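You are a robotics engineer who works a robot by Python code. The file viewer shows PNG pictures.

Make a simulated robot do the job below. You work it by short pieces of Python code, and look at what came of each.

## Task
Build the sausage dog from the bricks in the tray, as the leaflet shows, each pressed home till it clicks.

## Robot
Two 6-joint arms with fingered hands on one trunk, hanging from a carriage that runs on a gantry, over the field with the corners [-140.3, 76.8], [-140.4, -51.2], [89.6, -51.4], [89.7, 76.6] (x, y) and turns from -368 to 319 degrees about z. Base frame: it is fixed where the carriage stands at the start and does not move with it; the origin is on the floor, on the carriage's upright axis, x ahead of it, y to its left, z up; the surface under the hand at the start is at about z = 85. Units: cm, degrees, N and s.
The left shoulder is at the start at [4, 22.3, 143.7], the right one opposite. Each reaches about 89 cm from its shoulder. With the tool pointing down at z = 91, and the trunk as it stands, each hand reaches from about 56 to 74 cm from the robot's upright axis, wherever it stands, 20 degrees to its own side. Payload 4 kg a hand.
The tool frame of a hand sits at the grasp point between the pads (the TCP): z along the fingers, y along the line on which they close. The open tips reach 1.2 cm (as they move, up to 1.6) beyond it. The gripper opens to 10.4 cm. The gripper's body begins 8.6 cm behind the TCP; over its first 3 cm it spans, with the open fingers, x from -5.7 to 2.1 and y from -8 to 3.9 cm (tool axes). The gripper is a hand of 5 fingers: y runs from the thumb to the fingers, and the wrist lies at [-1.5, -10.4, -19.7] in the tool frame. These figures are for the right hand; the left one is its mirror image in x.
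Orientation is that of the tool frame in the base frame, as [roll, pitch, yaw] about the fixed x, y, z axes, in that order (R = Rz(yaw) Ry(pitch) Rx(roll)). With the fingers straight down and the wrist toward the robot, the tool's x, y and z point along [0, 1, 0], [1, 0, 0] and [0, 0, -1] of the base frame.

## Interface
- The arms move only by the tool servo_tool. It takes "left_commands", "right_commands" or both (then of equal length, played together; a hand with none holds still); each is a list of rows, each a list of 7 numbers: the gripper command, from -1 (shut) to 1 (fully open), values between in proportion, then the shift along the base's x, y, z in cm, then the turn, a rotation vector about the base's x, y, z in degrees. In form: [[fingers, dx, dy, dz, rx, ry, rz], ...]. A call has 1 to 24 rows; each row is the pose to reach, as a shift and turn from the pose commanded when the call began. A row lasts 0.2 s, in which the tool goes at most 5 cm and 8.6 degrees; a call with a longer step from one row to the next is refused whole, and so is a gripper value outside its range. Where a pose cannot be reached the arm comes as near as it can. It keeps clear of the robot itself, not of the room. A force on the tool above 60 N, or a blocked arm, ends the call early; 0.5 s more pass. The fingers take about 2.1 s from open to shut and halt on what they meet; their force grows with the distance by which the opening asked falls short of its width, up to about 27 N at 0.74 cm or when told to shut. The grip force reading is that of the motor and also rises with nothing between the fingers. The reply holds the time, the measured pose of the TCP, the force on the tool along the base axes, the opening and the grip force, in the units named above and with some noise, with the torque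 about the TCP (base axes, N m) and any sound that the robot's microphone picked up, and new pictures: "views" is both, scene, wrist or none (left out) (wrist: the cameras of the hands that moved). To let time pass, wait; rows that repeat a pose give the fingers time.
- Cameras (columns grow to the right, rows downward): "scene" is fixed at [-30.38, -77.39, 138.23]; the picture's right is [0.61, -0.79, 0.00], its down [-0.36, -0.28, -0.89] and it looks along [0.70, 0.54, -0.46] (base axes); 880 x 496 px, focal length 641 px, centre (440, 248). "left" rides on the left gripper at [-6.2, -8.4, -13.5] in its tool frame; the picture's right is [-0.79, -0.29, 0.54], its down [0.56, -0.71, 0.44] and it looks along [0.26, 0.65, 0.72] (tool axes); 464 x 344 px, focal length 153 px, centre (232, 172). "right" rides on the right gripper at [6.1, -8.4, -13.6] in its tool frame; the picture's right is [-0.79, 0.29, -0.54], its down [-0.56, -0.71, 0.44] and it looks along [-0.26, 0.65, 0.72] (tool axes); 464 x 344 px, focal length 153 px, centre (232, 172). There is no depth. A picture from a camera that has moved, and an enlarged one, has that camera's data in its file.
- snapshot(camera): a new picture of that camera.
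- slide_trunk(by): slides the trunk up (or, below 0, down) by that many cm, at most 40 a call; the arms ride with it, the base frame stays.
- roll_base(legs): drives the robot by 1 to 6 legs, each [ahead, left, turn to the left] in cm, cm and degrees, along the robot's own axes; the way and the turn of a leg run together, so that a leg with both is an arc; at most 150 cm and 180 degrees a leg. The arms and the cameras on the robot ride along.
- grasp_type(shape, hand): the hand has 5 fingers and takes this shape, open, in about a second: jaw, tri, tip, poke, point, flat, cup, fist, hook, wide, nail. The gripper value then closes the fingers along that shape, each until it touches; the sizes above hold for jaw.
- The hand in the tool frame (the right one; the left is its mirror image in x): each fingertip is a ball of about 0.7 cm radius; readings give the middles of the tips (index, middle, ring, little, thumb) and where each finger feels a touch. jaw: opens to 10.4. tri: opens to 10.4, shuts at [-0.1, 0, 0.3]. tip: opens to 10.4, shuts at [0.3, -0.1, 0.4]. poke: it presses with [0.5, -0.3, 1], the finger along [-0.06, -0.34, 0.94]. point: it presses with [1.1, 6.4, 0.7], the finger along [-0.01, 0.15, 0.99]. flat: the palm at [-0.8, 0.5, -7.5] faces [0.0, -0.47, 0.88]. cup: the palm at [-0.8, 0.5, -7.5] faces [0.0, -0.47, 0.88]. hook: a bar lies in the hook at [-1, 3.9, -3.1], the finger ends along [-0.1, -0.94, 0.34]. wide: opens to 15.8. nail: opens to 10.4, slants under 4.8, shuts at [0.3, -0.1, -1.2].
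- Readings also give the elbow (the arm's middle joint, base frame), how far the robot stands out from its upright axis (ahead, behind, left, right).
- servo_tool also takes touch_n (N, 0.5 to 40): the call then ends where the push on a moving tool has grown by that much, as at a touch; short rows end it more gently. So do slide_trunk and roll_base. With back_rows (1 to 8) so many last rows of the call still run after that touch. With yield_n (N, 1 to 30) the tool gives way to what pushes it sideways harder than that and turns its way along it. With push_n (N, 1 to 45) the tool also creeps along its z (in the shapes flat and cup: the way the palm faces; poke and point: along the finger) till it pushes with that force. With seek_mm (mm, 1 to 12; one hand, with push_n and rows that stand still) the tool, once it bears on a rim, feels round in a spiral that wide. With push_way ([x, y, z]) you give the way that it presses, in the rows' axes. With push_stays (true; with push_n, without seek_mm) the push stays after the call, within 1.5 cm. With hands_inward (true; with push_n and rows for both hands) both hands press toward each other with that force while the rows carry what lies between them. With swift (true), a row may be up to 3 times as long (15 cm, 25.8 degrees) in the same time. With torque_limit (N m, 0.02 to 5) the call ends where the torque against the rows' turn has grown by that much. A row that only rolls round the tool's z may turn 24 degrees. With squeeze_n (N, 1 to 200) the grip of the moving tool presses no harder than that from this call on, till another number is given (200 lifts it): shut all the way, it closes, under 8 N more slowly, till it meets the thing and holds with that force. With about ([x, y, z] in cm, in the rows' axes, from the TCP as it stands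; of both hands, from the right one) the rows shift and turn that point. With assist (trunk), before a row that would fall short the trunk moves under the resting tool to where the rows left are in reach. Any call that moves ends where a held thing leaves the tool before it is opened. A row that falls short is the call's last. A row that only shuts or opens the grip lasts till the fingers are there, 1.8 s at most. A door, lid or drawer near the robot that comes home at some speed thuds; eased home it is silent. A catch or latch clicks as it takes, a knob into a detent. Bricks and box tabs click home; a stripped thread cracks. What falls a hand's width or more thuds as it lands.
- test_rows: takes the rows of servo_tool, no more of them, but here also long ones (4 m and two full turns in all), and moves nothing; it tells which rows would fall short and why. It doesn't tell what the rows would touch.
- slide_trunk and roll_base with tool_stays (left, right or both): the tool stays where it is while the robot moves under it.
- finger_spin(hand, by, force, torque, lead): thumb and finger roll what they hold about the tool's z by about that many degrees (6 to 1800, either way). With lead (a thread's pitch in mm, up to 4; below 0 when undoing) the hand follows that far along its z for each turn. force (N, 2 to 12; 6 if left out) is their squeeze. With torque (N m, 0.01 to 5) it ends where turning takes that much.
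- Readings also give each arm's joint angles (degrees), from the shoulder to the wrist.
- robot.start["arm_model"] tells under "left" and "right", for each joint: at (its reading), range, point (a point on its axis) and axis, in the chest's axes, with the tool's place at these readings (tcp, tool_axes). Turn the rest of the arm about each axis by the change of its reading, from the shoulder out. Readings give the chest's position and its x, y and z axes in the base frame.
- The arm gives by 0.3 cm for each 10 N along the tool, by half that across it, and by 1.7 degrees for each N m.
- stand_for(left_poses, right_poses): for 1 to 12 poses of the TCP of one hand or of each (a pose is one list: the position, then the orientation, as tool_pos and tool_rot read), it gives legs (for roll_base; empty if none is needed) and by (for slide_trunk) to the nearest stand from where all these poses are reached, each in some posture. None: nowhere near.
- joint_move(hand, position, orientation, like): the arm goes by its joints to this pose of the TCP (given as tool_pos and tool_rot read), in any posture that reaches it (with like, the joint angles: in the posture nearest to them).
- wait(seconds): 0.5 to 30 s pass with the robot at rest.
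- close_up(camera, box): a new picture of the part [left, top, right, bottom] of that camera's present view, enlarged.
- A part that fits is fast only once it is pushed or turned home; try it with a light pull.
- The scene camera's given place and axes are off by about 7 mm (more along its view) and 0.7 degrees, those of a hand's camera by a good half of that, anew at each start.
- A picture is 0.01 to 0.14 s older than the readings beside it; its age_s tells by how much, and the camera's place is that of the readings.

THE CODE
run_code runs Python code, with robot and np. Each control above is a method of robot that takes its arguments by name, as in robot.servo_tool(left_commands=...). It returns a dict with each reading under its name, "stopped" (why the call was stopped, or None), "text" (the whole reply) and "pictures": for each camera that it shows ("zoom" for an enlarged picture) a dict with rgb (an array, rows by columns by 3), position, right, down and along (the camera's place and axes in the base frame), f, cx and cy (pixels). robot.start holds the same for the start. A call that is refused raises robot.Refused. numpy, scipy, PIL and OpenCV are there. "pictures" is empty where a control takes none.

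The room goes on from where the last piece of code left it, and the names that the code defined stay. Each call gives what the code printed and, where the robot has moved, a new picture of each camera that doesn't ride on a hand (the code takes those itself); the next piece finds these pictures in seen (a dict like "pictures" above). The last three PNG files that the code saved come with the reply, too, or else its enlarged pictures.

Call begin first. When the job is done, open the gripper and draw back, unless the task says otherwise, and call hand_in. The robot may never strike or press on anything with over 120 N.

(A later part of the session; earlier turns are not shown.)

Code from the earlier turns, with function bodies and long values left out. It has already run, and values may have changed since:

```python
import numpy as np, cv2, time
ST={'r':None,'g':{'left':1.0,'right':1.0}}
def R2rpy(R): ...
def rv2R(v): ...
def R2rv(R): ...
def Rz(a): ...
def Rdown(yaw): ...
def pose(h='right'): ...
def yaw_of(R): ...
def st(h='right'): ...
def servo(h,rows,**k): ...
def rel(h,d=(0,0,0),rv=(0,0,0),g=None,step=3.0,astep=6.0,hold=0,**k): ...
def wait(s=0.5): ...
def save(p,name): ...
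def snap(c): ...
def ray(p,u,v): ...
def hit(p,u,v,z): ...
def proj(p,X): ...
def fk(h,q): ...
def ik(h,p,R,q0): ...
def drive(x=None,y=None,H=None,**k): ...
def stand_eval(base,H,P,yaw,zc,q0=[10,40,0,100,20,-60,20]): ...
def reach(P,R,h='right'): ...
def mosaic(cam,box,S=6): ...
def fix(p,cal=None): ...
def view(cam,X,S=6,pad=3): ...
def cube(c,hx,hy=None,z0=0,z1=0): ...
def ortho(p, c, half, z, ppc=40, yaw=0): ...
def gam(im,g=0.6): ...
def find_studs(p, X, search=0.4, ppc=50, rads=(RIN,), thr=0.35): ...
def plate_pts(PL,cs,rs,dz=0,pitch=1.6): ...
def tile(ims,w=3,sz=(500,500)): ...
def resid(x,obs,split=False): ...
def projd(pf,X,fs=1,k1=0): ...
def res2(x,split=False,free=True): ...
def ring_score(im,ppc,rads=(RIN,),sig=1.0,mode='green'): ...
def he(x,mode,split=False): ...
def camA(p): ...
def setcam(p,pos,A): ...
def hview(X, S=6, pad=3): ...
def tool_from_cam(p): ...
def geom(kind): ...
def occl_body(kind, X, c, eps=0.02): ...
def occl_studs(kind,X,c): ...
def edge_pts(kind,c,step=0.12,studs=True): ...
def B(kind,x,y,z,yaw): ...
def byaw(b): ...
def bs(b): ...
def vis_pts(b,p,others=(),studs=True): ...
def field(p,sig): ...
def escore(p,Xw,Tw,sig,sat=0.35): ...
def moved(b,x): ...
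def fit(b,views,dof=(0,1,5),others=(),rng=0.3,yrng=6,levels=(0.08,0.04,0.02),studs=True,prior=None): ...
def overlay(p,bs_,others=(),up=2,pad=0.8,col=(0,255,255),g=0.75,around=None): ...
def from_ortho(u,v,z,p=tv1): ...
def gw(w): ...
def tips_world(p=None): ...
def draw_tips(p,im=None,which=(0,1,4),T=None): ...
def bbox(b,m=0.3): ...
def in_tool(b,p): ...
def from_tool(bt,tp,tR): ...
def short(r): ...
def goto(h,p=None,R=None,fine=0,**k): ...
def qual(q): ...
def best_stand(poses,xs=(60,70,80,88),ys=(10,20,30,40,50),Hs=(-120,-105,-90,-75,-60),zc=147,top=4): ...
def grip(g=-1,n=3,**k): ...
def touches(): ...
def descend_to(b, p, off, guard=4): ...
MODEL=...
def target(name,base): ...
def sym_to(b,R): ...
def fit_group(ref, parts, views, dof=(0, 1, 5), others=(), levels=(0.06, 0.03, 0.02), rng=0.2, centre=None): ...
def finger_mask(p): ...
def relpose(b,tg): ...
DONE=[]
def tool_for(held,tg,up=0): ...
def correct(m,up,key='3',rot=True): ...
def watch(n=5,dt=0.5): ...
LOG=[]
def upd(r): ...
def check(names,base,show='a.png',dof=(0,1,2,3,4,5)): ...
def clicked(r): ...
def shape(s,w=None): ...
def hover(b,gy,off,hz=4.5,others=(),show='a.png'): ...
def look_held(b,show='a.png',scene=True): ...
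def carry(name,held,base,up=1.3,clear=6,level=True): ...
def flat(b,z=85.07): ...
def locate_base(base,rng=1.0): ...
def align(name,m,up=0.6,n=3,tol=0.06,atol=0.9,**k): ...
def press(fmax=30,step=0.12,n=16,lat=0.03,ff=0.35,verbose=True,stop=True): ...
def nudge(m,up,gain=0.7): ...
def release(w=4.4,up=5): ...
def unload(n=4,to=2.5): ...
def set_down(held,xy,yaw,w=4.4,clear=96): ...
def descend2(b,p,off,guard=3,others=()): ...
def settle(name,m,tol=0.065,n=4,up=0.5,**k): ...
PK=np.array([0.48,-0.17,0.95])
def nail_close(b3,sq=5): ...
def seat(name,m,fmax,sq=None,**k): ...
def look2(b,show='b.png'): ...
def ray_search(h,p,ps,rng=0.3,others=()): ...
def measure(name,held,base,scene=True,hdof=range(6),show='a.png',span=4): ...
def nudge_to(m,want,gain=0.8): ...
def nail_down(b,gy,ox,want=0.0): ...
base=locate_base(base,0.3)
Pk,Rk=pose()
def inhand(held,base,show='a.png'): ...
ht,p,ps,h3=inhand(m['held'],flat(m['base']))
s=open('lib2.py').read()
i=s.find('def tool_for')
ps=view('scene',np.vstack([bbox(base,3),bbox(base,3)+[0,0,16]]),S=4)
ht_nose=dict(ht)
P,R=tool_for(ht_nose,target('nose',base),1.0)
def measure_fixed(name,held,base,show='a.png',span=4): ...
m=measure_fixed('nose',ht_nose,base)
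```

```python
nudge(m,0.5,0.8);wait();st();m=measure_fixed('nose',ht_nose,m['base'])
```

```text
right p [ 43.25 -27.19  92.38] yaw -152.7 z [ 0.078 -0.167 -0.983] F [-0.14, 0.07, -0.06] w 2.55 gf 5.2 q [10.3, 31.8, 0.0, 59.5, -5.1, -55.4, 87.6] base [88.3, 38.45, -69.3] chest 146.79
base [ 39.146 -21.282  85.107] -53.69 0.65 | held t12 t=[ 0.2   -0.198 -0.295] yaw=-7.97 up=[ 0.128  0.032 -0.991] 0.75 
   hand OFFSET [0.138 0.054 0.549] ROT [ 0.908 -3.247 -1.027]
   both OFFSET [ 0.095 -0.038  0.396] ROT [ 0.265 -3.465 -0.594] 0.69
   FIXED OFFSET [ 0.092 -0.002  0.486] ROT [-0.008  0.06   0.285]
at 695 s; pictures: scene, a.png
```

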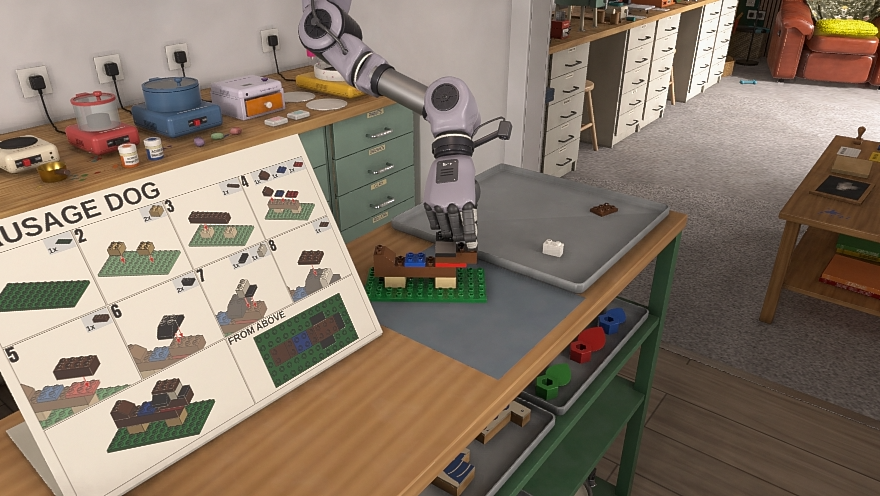

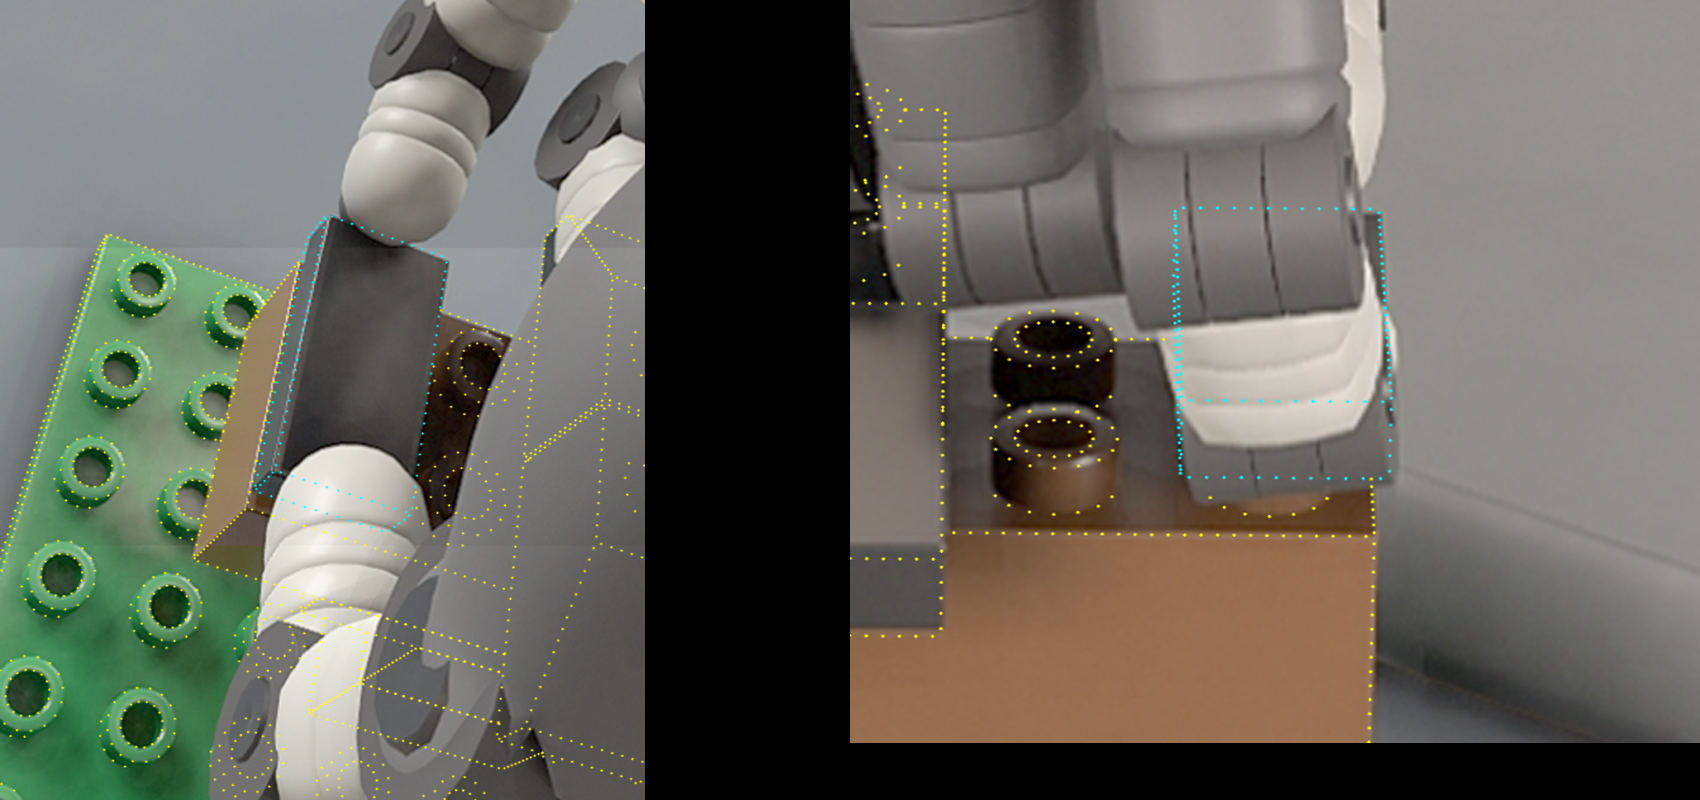

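```python
for i in range(3):
    nudge(m,0.48,0.8);wait();st();m=measure_fixed('nose',ht_nose,m['base'])
    if np.abs(m['d3'][:2]).max()<0.035:break
```

```text
right p [ 43.11 -26.98  92.37] yaw -152.7 z [ 0.078 -0.165 -0.983] F [-0.02, -0.14, 0.0] w 2.55 gf 4.7 q [10.0, 31.9, 0.0, 59.7, -5.0, -55.5, 87.6] base [88.3, 38.45, -69.3] chest 146.79
base [ 39.105 -21.197  85.146] -53.67 0.65 | held t12 t=[ 0.139 -0.112 -0.176] yaw=-7.99 up=[ 0.146  0.022 -0.989] 0.74 
   hand OFFSET [-0.023 -0.029  0.437] ROT [ 0.486 -2.137 -1.074]
   both OFFSET [-0.025 -0.049  0.404] ROT [ 0.526 -2.642 -0.764] 0.68
   FIXED OFFSET [-0.018 -0.006  0.501] ROT [-0.049  0.046  0.276]
at 696 s; pictures: scene, a.png
```

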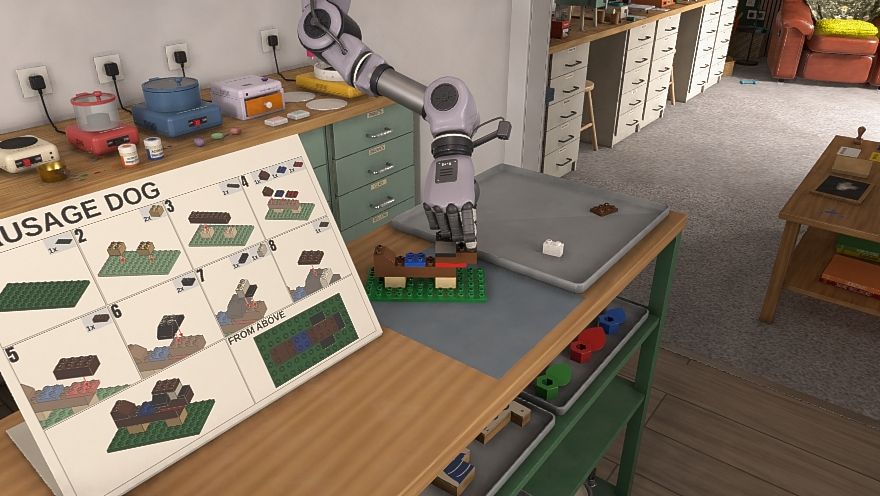

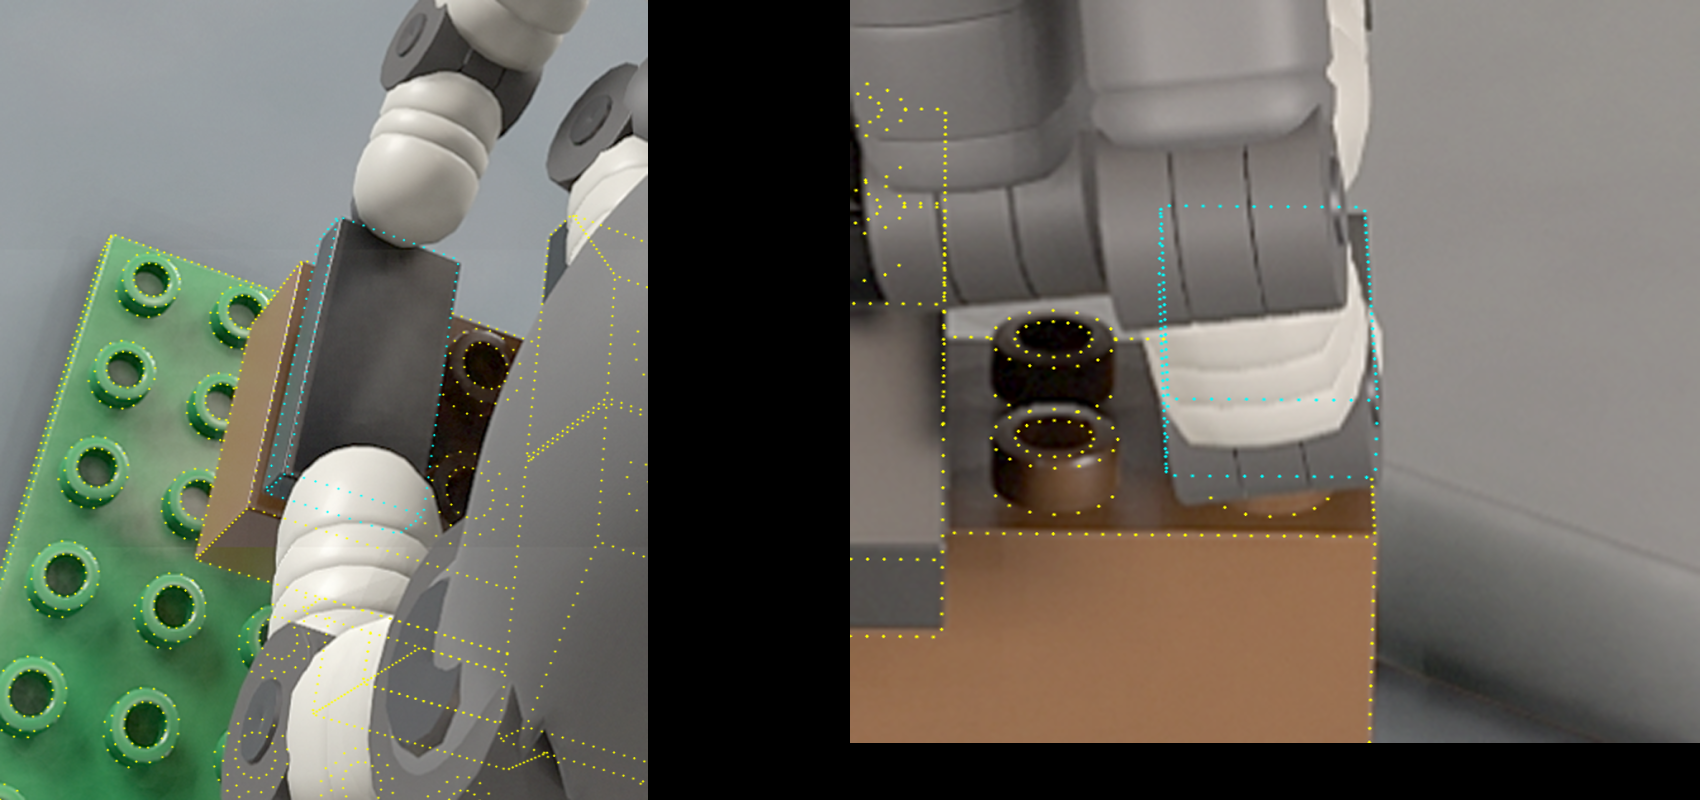

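```python
got=press(2.2,step=0.07,n=8,ff=0);print(got,touches());m=measure_fixed('nose',ht_nose,m['base'])
```

```text
[43.12, -26.98, 92.37] [-0.19  0.01 -0.24] 2.55
   [43.29, -27.11, 92.22] [-0.04  0.06  0.18] 2.56
   [43.11, -26.99, 92.24] [ 0.41 -0.27  1.53] 2.55
   [43.1, -27.0, 92.22] [0.67 0.59 2.44] 2.59
False ['right_touch: [[0.37, 1.5, -0.63], -, -, -, [-0.11, -1.58, -0.65]]']
base [ 39.024 -21.281  85.194] -54.05 0.66 | held t12 t=[ 0.302 -0.332 -0.501] yaw=-7.61 up=[ 0.122  0.066 -0.99 ] 0.74 
   hand OFFSET [0.135 0.195 0.573] ROT [ 2.782 -3.839 -0.893]
   both OFFSET [0.06  0.017 0.291] ROT [-1.638 -4.143  0.141] 0.65
   FIXED OFFSET [0.007 0.013 0.29 ] ROT [-0.073  0.037  0.683]
at 701 s; pictures: scene, a.png
```

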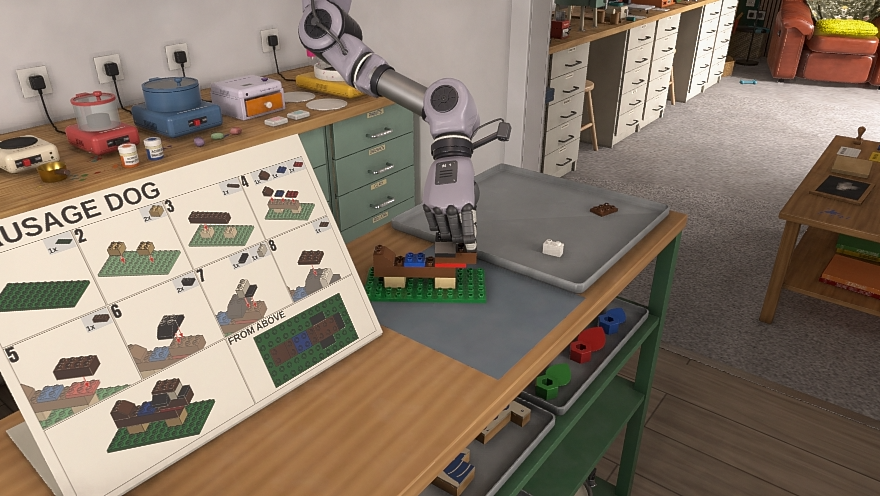

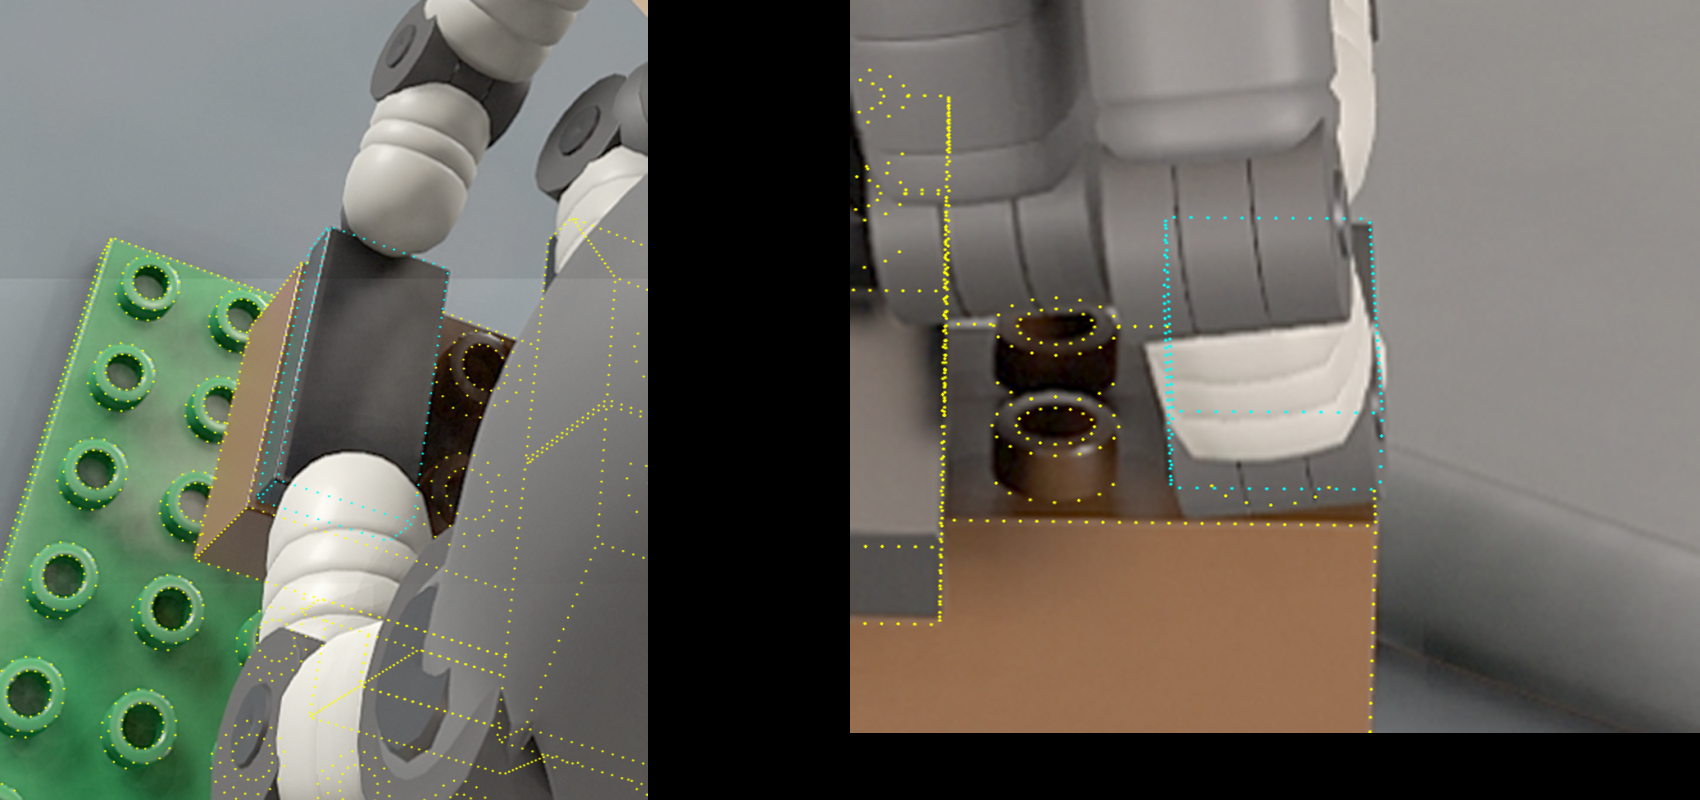

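```python
grip(-1,squeeze_n=8);wait();st()
got=press(6.0,step=0.07,n=10,ff=0.35);print(got,touches());m=measure_fixed('nose',ht_nose,m['base'])
```

```text
right p [ 43.11 -27.02  92.21] yaw -152.8 z [ 0.08  -0.166 -0.983] F [0.58, -0.04, 2.43] w 2.59 gf 7.8 q [10.3, 31.8, 0.0, 58.9, -5.1, -54.9, 87.7] base [88.3, 38.45, -69.3] chest 146.79
   [43.07, -27.17, 92.21] [1.14 0.99 3.83] 2.6
   [43.07, -27.16, 92.21] [ 0.45 -1.75  3.91] 2.6
   [43.07, -27.16, 92.21] [ 0.24 -1.18  3.73] 2.6
   [43.07, -27.16, 92.16] [ 1.05 -0.39  5.25] 2.6
   [43.1, -27.15, 92.03] [-1.19 -0.98  5.32] 2.56
   [43.1, -27.16, 91.99] [-1.1  -0.08  6.29] 2.56
False ['right_touch: [[0.4, 1.56, -0.57], -, [-2.76, 1.48, -2.9], -, [-0.01, -1.71, -0.63]]']
base [ 39.095 -21.284  85.114] -54.18 0.66 | held t12 t=[ 0.18  -0.199 -0.334] yaw=-8.69 up=[ 0.149  0.023 -0.989] 0.75 
   hand OFFSET [0.057 0.068 0.222] ROT [ 0.412 -1.99   0.017]
   both OFFSET [ 0.017 -0.022  0.07 ] ROT [-0.222 -2.204  0.288] 0.69
   FIXED OFFSET [0.038 0.005 0.124] ROT [-0.199  0.061  0.671]
at 707 s; pictures: scene, a.png
```

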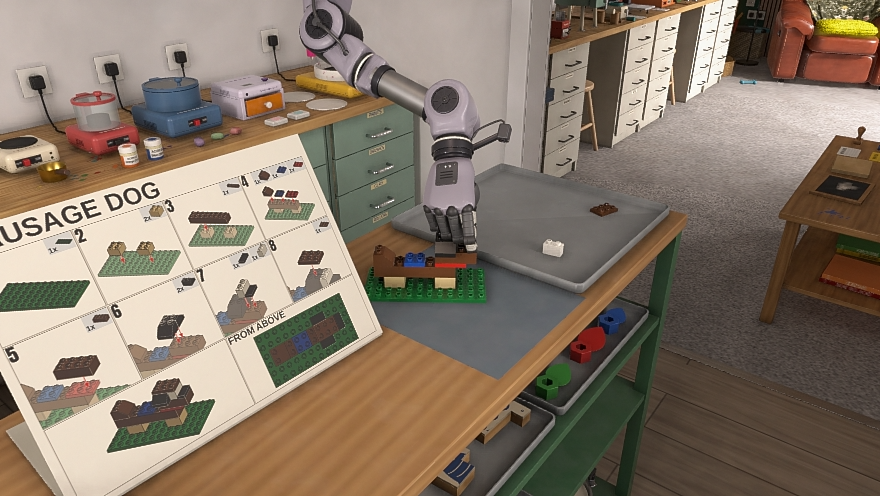

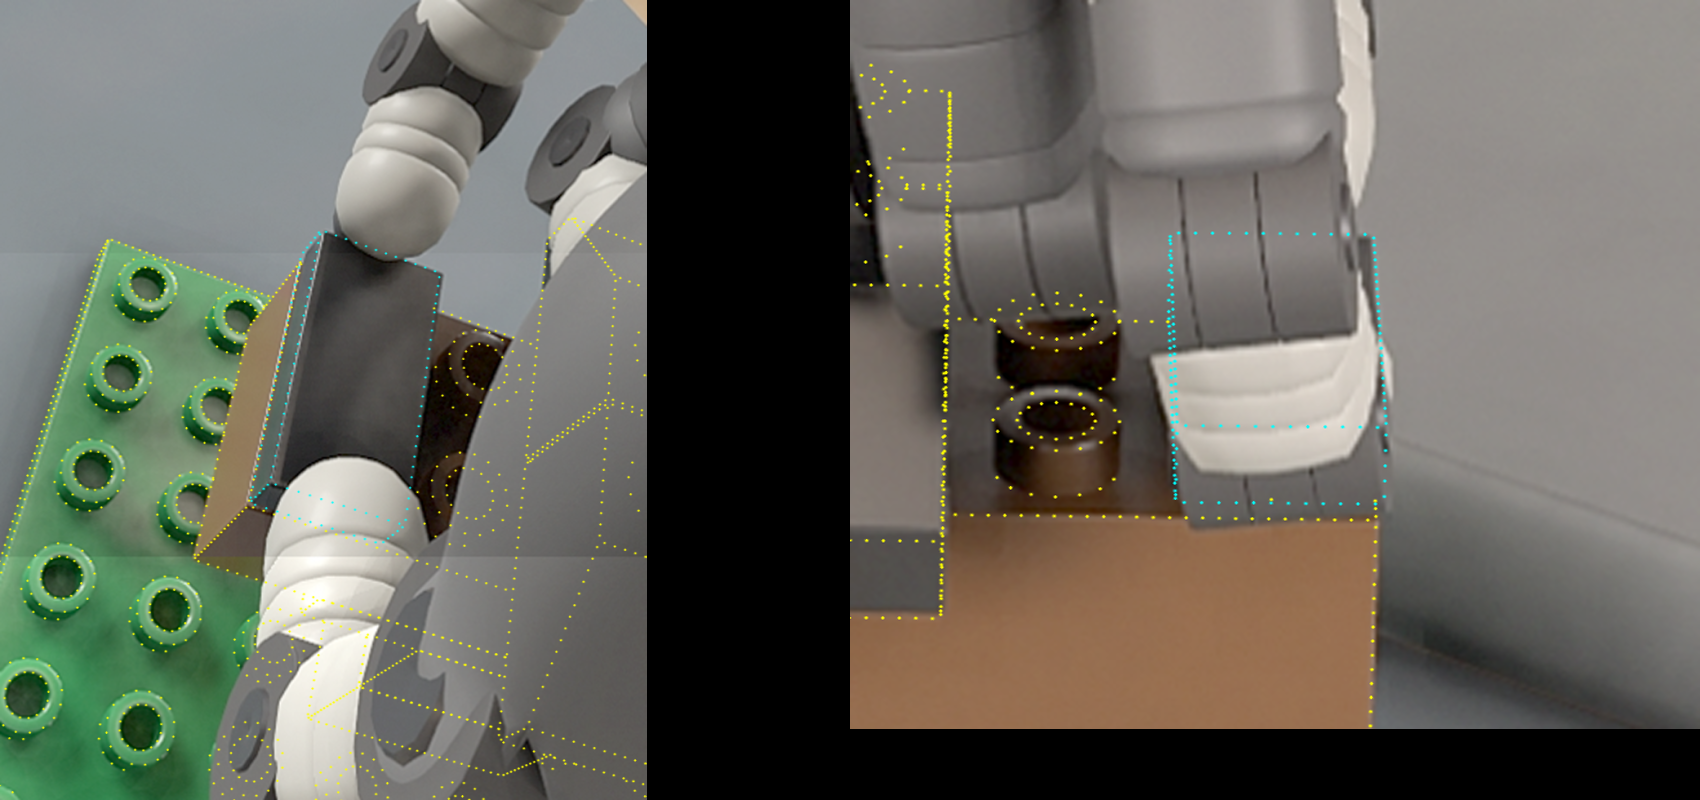

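```python
rel('right',[0,0,0.16],hold=3);st();print(touches())
grip(gw(3.8));st();print(touches())
rel('right',[0,0,1.5],step=0.5,touch_n=4);rel('right',[0,0,3.5],step=1.5);wait();st()
c=check(['nose'],flat(m['base']))
```

```text
right p [ 43.12 -27.19  92.01] yaw -152.8 z [ 0.077 -0.167 -0.983] F [-0.71, -1.21, 3.75] w 2.56 gf 8.2 q [10.2, 31.5, 0.0, 58.8, -5.6, -54.7, 87.8] base [88.3, 38.45, -69.3] chest 146.79
['right_touch: [[0.32, 1.46, -0.64], -, [-2.68, 1.51, -2.88], -, [-0.04, -1.74, -0.62]]']
right p [ 43.27 -26.95  92.  ] yaw -152.8 z [ 0.07  -0.163 -0.984] F [-0.34, 0.2, 3.79] w 3.78 gf 0.1 q [10.3, 31.4, 0.0, 58.9, -6.0, -55.2, 87.8] base [88.3, 38.45, -69.3] chest 146.79
['right_touch: [-, -, [-2.61, 1.18, -2.9], -, -]']
right p [ 43.39 -26.96  96.98] yaw -152.7 z [ 0.075 -0.164 -0.984] F [0.0, -0.4, 0.13] w 3.78 gf 0.0 q [7.1, 35.5, 0.0, 70.5, -0.9, -63.9, 87.0] base [88.3, 38.45, -69.3] chest 146.79
base base t=[ 39.183 -21.338  85.259] yaw=-54.07 up=[-0.002 -0.001  1.   ] 0.62
nose OFFSET [ 0.001 -0.005  0.124] ROT [-1.991  0.37  -0.106] 0.66
at 713 s; pictures: scene, a.png
```

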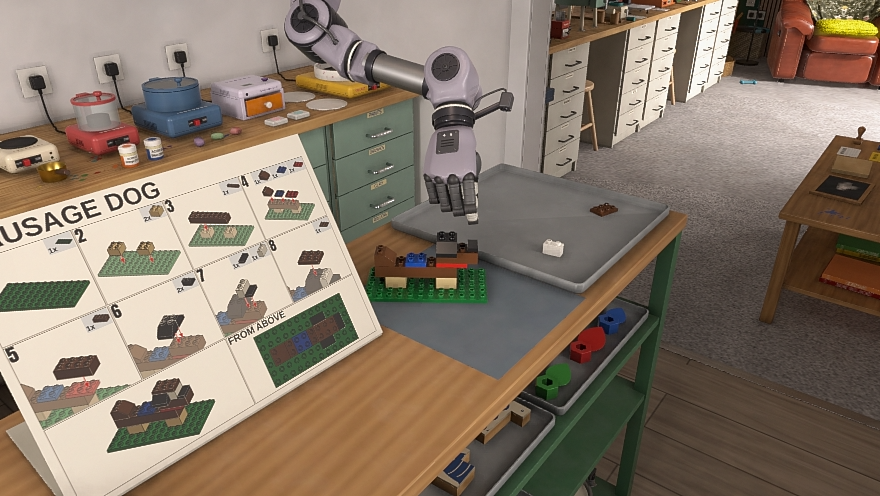

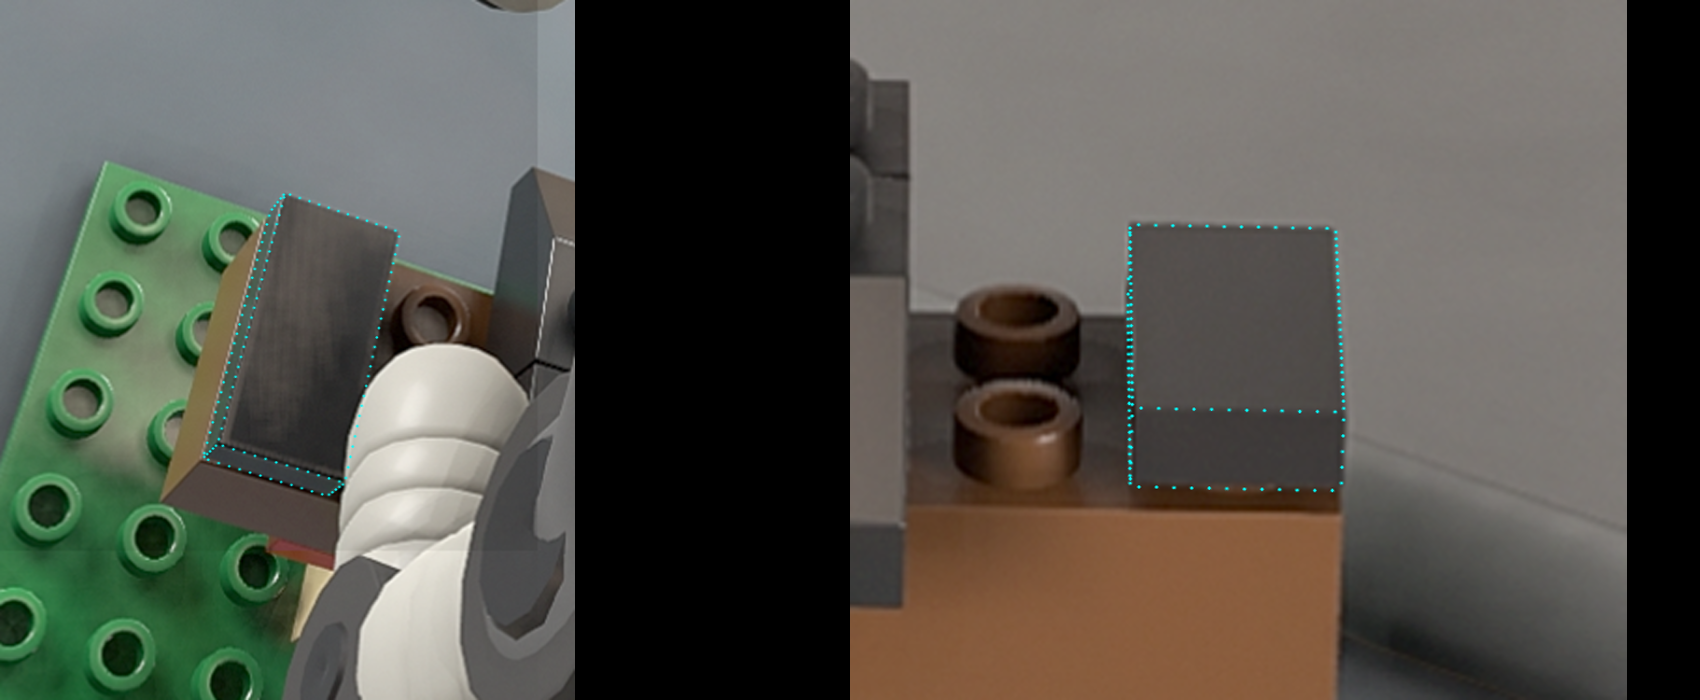

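```python
base=flat(c['base'])
goto('right',[48,-27,101],Rdown(-150));shape('poke');wait();st();print(ST['r']['right_fingertips'],PK)
tg=target('nose',base);top=tg['t']+[0,0,0.64+0.12]-0.12*tg['R'][:,0]
R=Rdown(-150);P=top-R@np.array(PK);print(P,reach(P,R))
goto('right',P+[0,0,5],R);goto('right',P+[0,0,0.8],R,fine=1,step=1.2,touch_n=3);wait();st()
def look_poke(name,base,show='a.png'):
    tg=target(name,base);reg=np.vstack([bbox(tg,3),bbox(dict(tg,t=np.r_[tg['t'][:2],base['t'][2]]),4)])
    p=hview(reg);p['mask']=finger_mask(p)
    b2=fit_group(base,[base]+[target(n,base) for n in DONE],[p],dof=(0,1,5),others=[tg],centre=tg['t'],rng=0.3,levels=(0.06,0.03))
    b2=fit_group(b2,[b2]+[target(n,b2) for n in DONE],[p],dof=range(6),others=[tg],centre=tg['t'],rng=0,levels=(0.03,0.018))
    tp,tR=tool_from_cam(p);tg=target(name,b2);d=tg['R'].T@(tp+tR@np.array(PK)-tg['t']);print(bs(b2),'%.2f'%b2['score'],'poke tip in target axes',d)
    ps=view('scene',np.vstack([bbox(tg,4),bbox(tg,4)+[0,0,3]]))
    save(tile([overlay(p,[tg],[b2]+[target(n,b2) for n in DONE],up=2,around=bbox(tg,2.5),g=0.7),ps['rgb']],2,(850,800)),show)
    return b2,d
b2,d=look_poke('nose',base)
```

```text
right p [ 47.95 -27.12 100.94] yaw -150.3 z [ 0.002 -0.003 -1.   ] F [0.06, -0.05, 0.04] w 0.01 gf 0.0 q [14.3, 30.7, 0.0, 75.0, -6.0, -81.0, 75.9] base [88.3, 38.45, -69.3] chest 146.79
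[[0.56, -0.06, 0.38], [-1.03, -0.42, -4.73], [-2.6, -0.69, -5.55], [-4.13, -1.01, -6.25], [0.72, -0.31, -4.0]] [ 0.48 -0.17  0.95]
[ 42.95  -26.741  93.82 ] (array([ 15.,  31.,   0.,  57.,  -6., -64.,  77.]), 0.0, 51, array([ 56.,  11., 119.]), array([ 51., -20., 114.]))
right p [ 42.82 -26.62  94.69] yaw -150.2 z [ 0.001  0.002 -1.   ] F [-0.15, -0.23, -0.13] w 0.01 gf 0.1 q [14.3, 31.9, 0.0, 60.2, -5.0, -66.4, 76.7] base [88.3, 38.45, -69.3] chest 146.79
base t=[ 39.103 -21.472  85.16 ] yaw=-54.03 up=[ 0.001 -0.001  1.   ] 0.70 poke tip in target axes [-0.333  0.224  1.547]
at 721 s; pictures: scene, a.png
```

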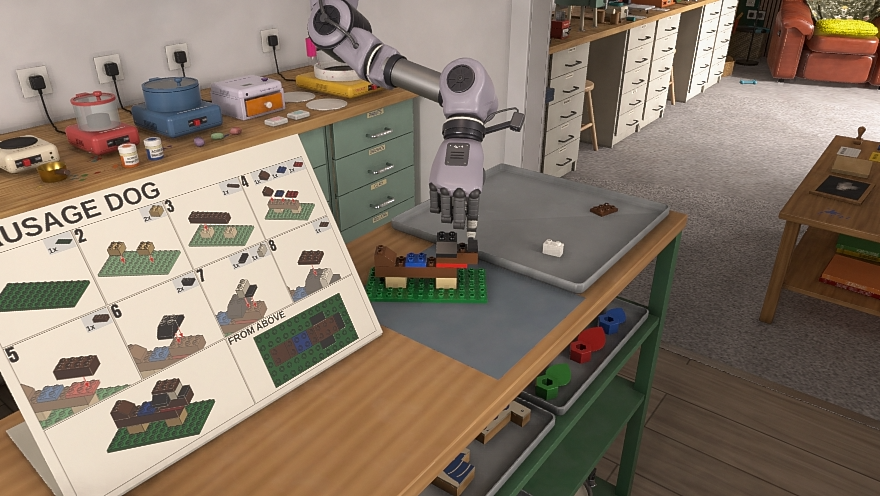

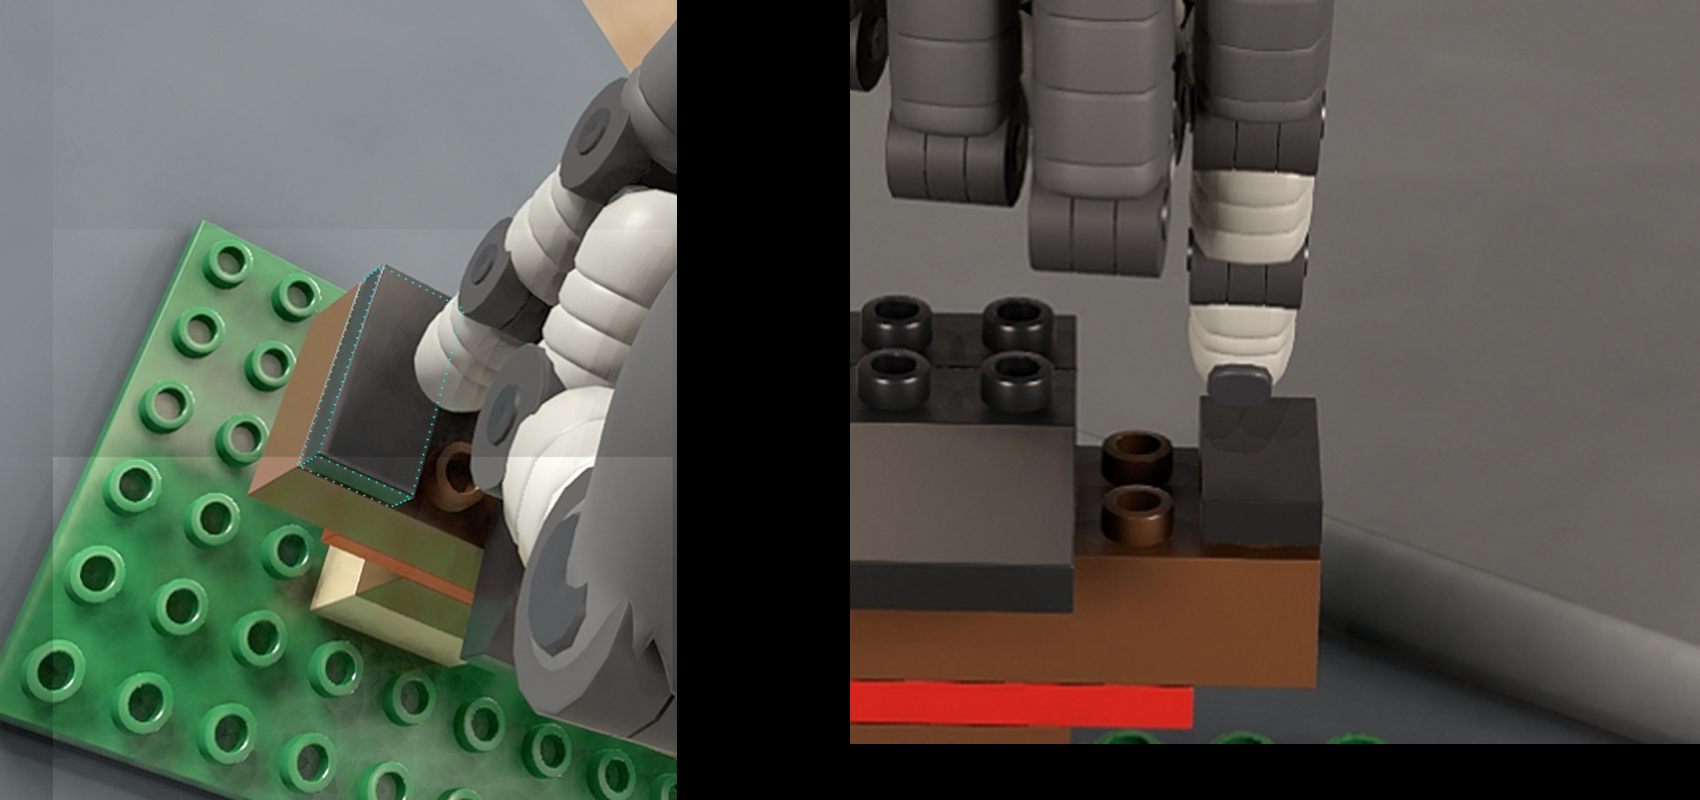

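```python
A=Rz(byaw(b2));sh=-A@(d-[-0.1,-0.05,0.64+0.12+0.25]);rel('right',sh,step=0.3,touch_n=2);wait();st()
rel('right',[0,0,-0.5],step=0.07,touch_n=1.2);wait();st();print(touches())
got=press(7.0,step=0.07,n=12,ff=0.3);print(got,touches())
b2,d=look_poke('nose',flat(b2))
```

```text
right p [ 42.86 -26.98  94.  ] yaw -150.3 z [ 0.    -0.008 -1.   ] F [0.33, 0.0, -0.27] w 0.01 gf 0.2 q [15.4, 31.4, 0.0, 57.5, -6.1, -64.1, 77.2] base [88.3, 38.45, -69.3] chest 146.79
STOPPED: stopped in row 5 (right hand): the force on the tool changed by as much as was asked; the commanded pose now lies on the row's line, as far along as the tool got
right p [ 42.82 -27.05  93.92] yaw -150.3 z [ 0.    -0.008 -1.   ] F [-0.11, -0.05, -0.19] w 0.01 gf 0.0 q [15.5, 31.3, 0.0, 57.1, -6.2, -63.8, 77.2] base [88.3, 38.45, -69.3] chest 146.79
[]
   [42.97, -27.19, 93.9] [-0.04  0.    0.78] 0.01
   [42.96, -27.23, 93.92] [0.93 0.35 2.64] 0.01
   [42.98, -27.18, 93.86] [ 0.57 -0.59  3.15] 0.01
   [42.98, -27.04, 93.67] [-0.79 -0.32  2.87] 0.01
   [42.96, -27.06, 93.67] [-0.05 -0.31  5.38] 0.01
   [42.97, -27.17, 93.69] [-0.59 -1.02  5.03] 0.01
   [42.83, -27.07, 93.77] [-0.85 -0.63  3.9 ] 0.01
   [42.93, -26.93, 93.48] [-0.73 -1.11  2.35] 0.01
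   [42.88, -26.98, 93.44] [-0.37 -0.17  3.46] 0.01
   [42.9, -27.02, 93.37] [ 0.03 -0.22  3.33] 0.01
   [42.9, -27.0, 93.34] [-0.66 -0.32  4.01] 0.01
  >> heard: click, pop
   [42.96, -26.91, 93.3] [-1.13 -0.06  4.42] 0.01
True ['right_touch: [[0.5, -0.9, 0.68], -, -, -, -]']
base t=[ 39.462 -21.149  85.172] yaw=-52.69 up=[ 0.003 -0.002  1.   ] 0.70 poke tip in target axes [-0.004 -0.641  0.191]
at 738 s; pictures: scene, a.png
```

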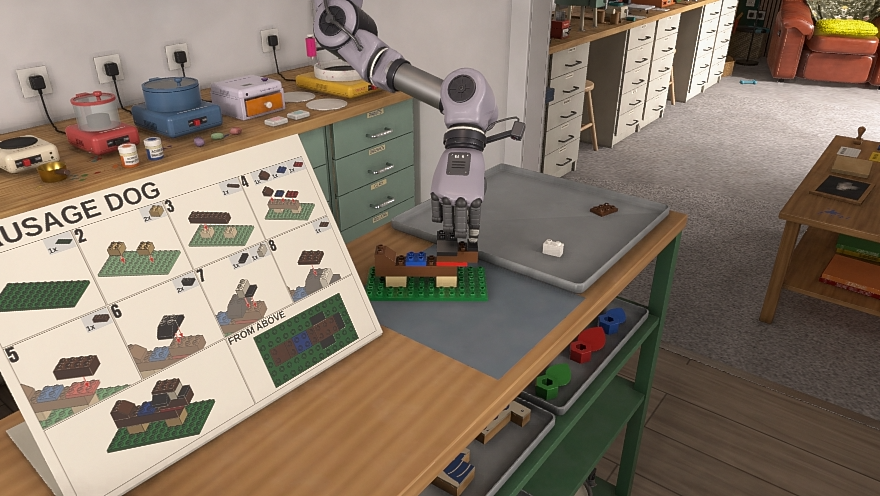

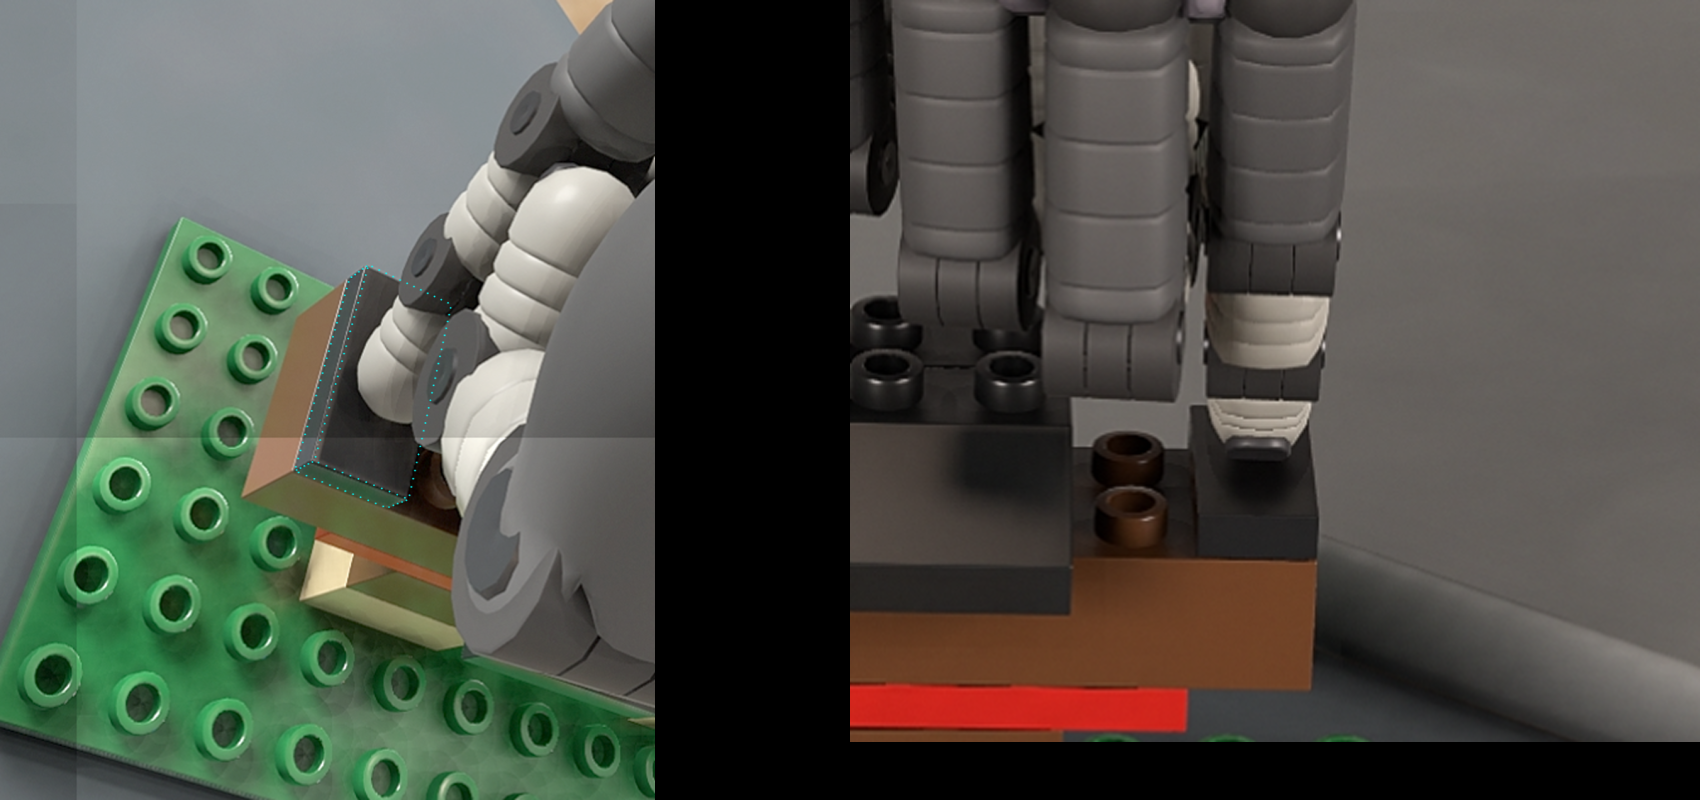

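```python
for t in LOG:
    for l in t.split('\n'):
        if 'heard' in l: print(l)
print([t for t in LOG if 'pop' in t][-1])
rel('right',[0,0,1.2],step=0.2);rel('right',[0,0,4.0],step=1.5);wait();st()
print(LOG[-3][-200:])
base=flat(b2);c=check(['nose'],base);DONE_=list(DONE)
ps=view('scene',np.vstack([bbox(base,0.5),bbox(base,0.5)+[0,0,9]]));save(cv2.resize(ps['rgb'],None,fx=1.8,fy=1.8,interpolation=cv2.INTER_CUBIC),'b.png')
```

```text
heard: click
heard: click
heard: click
heard: click
heard: click
heard: click
heard: click
heard: click
heard: click
heard: click, pop
t: 737.6
left_tool_pos: [135.85, 4.84, 173.5]
left_tool_rot: [85.1, -8.2, 33.1]
left_ft_force: [-0.3, 0.0, -0.6]
left_mean force: [-0.13, -0.14, 0.04]
left_ft_torque: [0.0, -0.04, 0.0]
left_gripper_width: 10.37
left_grip_force: 0.0
left_shape: jaw
left_fingertips: [[-1.04, 5.78, 0.25], [1.03, 5.88, 0.42], [3.07, 5.92, -0.02], [5.48, 5.5, -1.84], [-0.05, -5.83, 0.23]]
left_joint angles: [55.2, 15.0, 0.0, 135.8, -0.1, -60.0, 0.2]
left_elbow: [128.59, 18.65, 130.47]
right_tool_pos: [42.96, -26.91, 93.3]
right_tool_rot: [179.7, -0.6, -60.1]
right_ft_force: [-0.5, -0.6, 4.8]
right_mean force: [-1.13, -0.06, 4.42]
right_ft_torque: [0.01, -0.07, 0.03]
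right_gripper_width: 0.01
right_grip_force: 0.0
right_shape: poke
right_fingertips: [[0.5, -1.04, -0.24], [-1.03, -0.42, -4.73], [-2.6, -0.69, -5.55], [-4.13, -1.01, -6.25], [0.61, -0.35, -4.08]]
right_touch: [[0.5, -0.9, 0.68], -, -, -, -]
right_joint angles: [15.8, 30.7, 0.0, 55.6, -7.0, -62.6, 77.6]
right_elbow: [55.72, 10.19, 119.2]
right joints allow a turn about the tool's z of: [40.0, -100.0]
trunk travel left (down, up): [-72.1, 7.9]
robot x, y, heading: [88.3, 38.45, -69.3]
stands out: [51.3, 9.4, 37.7, 69.8]
chest position: [88.01, 38.49, 146.79]
chest axes: [[0.3538, -0.9353, 0.0002], [0.9353, 0.3538, -0.0005], [0.0004, 0.0004, 1.0]]
heard: click, pop
right p [ 42.92 -26.92  98.24] yaw -150.3 z [ 0.    -0.008 -1.   ] F [-0.12, 0.16, 0.21] w 0.01 gf 0.1 q [12.8, 34.5, 0.0, 67.5, -2.4, -71.9, 76.4] base [88.3, 38.45, -69.3] chest 146.79
, 7.9]
robot x, y, heading: [88.3, 38.45, -69.3]
stands out: [51.2, 9.4, 37.7, 69.6]
chest position: [88.04, 38.52, 146.79]
chest axes: [[0.3539, -0.9353, 0.0], [0.9353, 0.3539, 0.0], [0.0, 0.0, 1.0]]
base base t=[ 39.468 -21.194  85.217] yaw=-52.82 up=[ 0.001 -0.005  1.   ] 0.67
nose OFFSET [-0.004  0.008 -0.048] ROT [-0.674  1.336  0.184] 0.66
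at 741 s; pictures: scene, a.png, b.png
```

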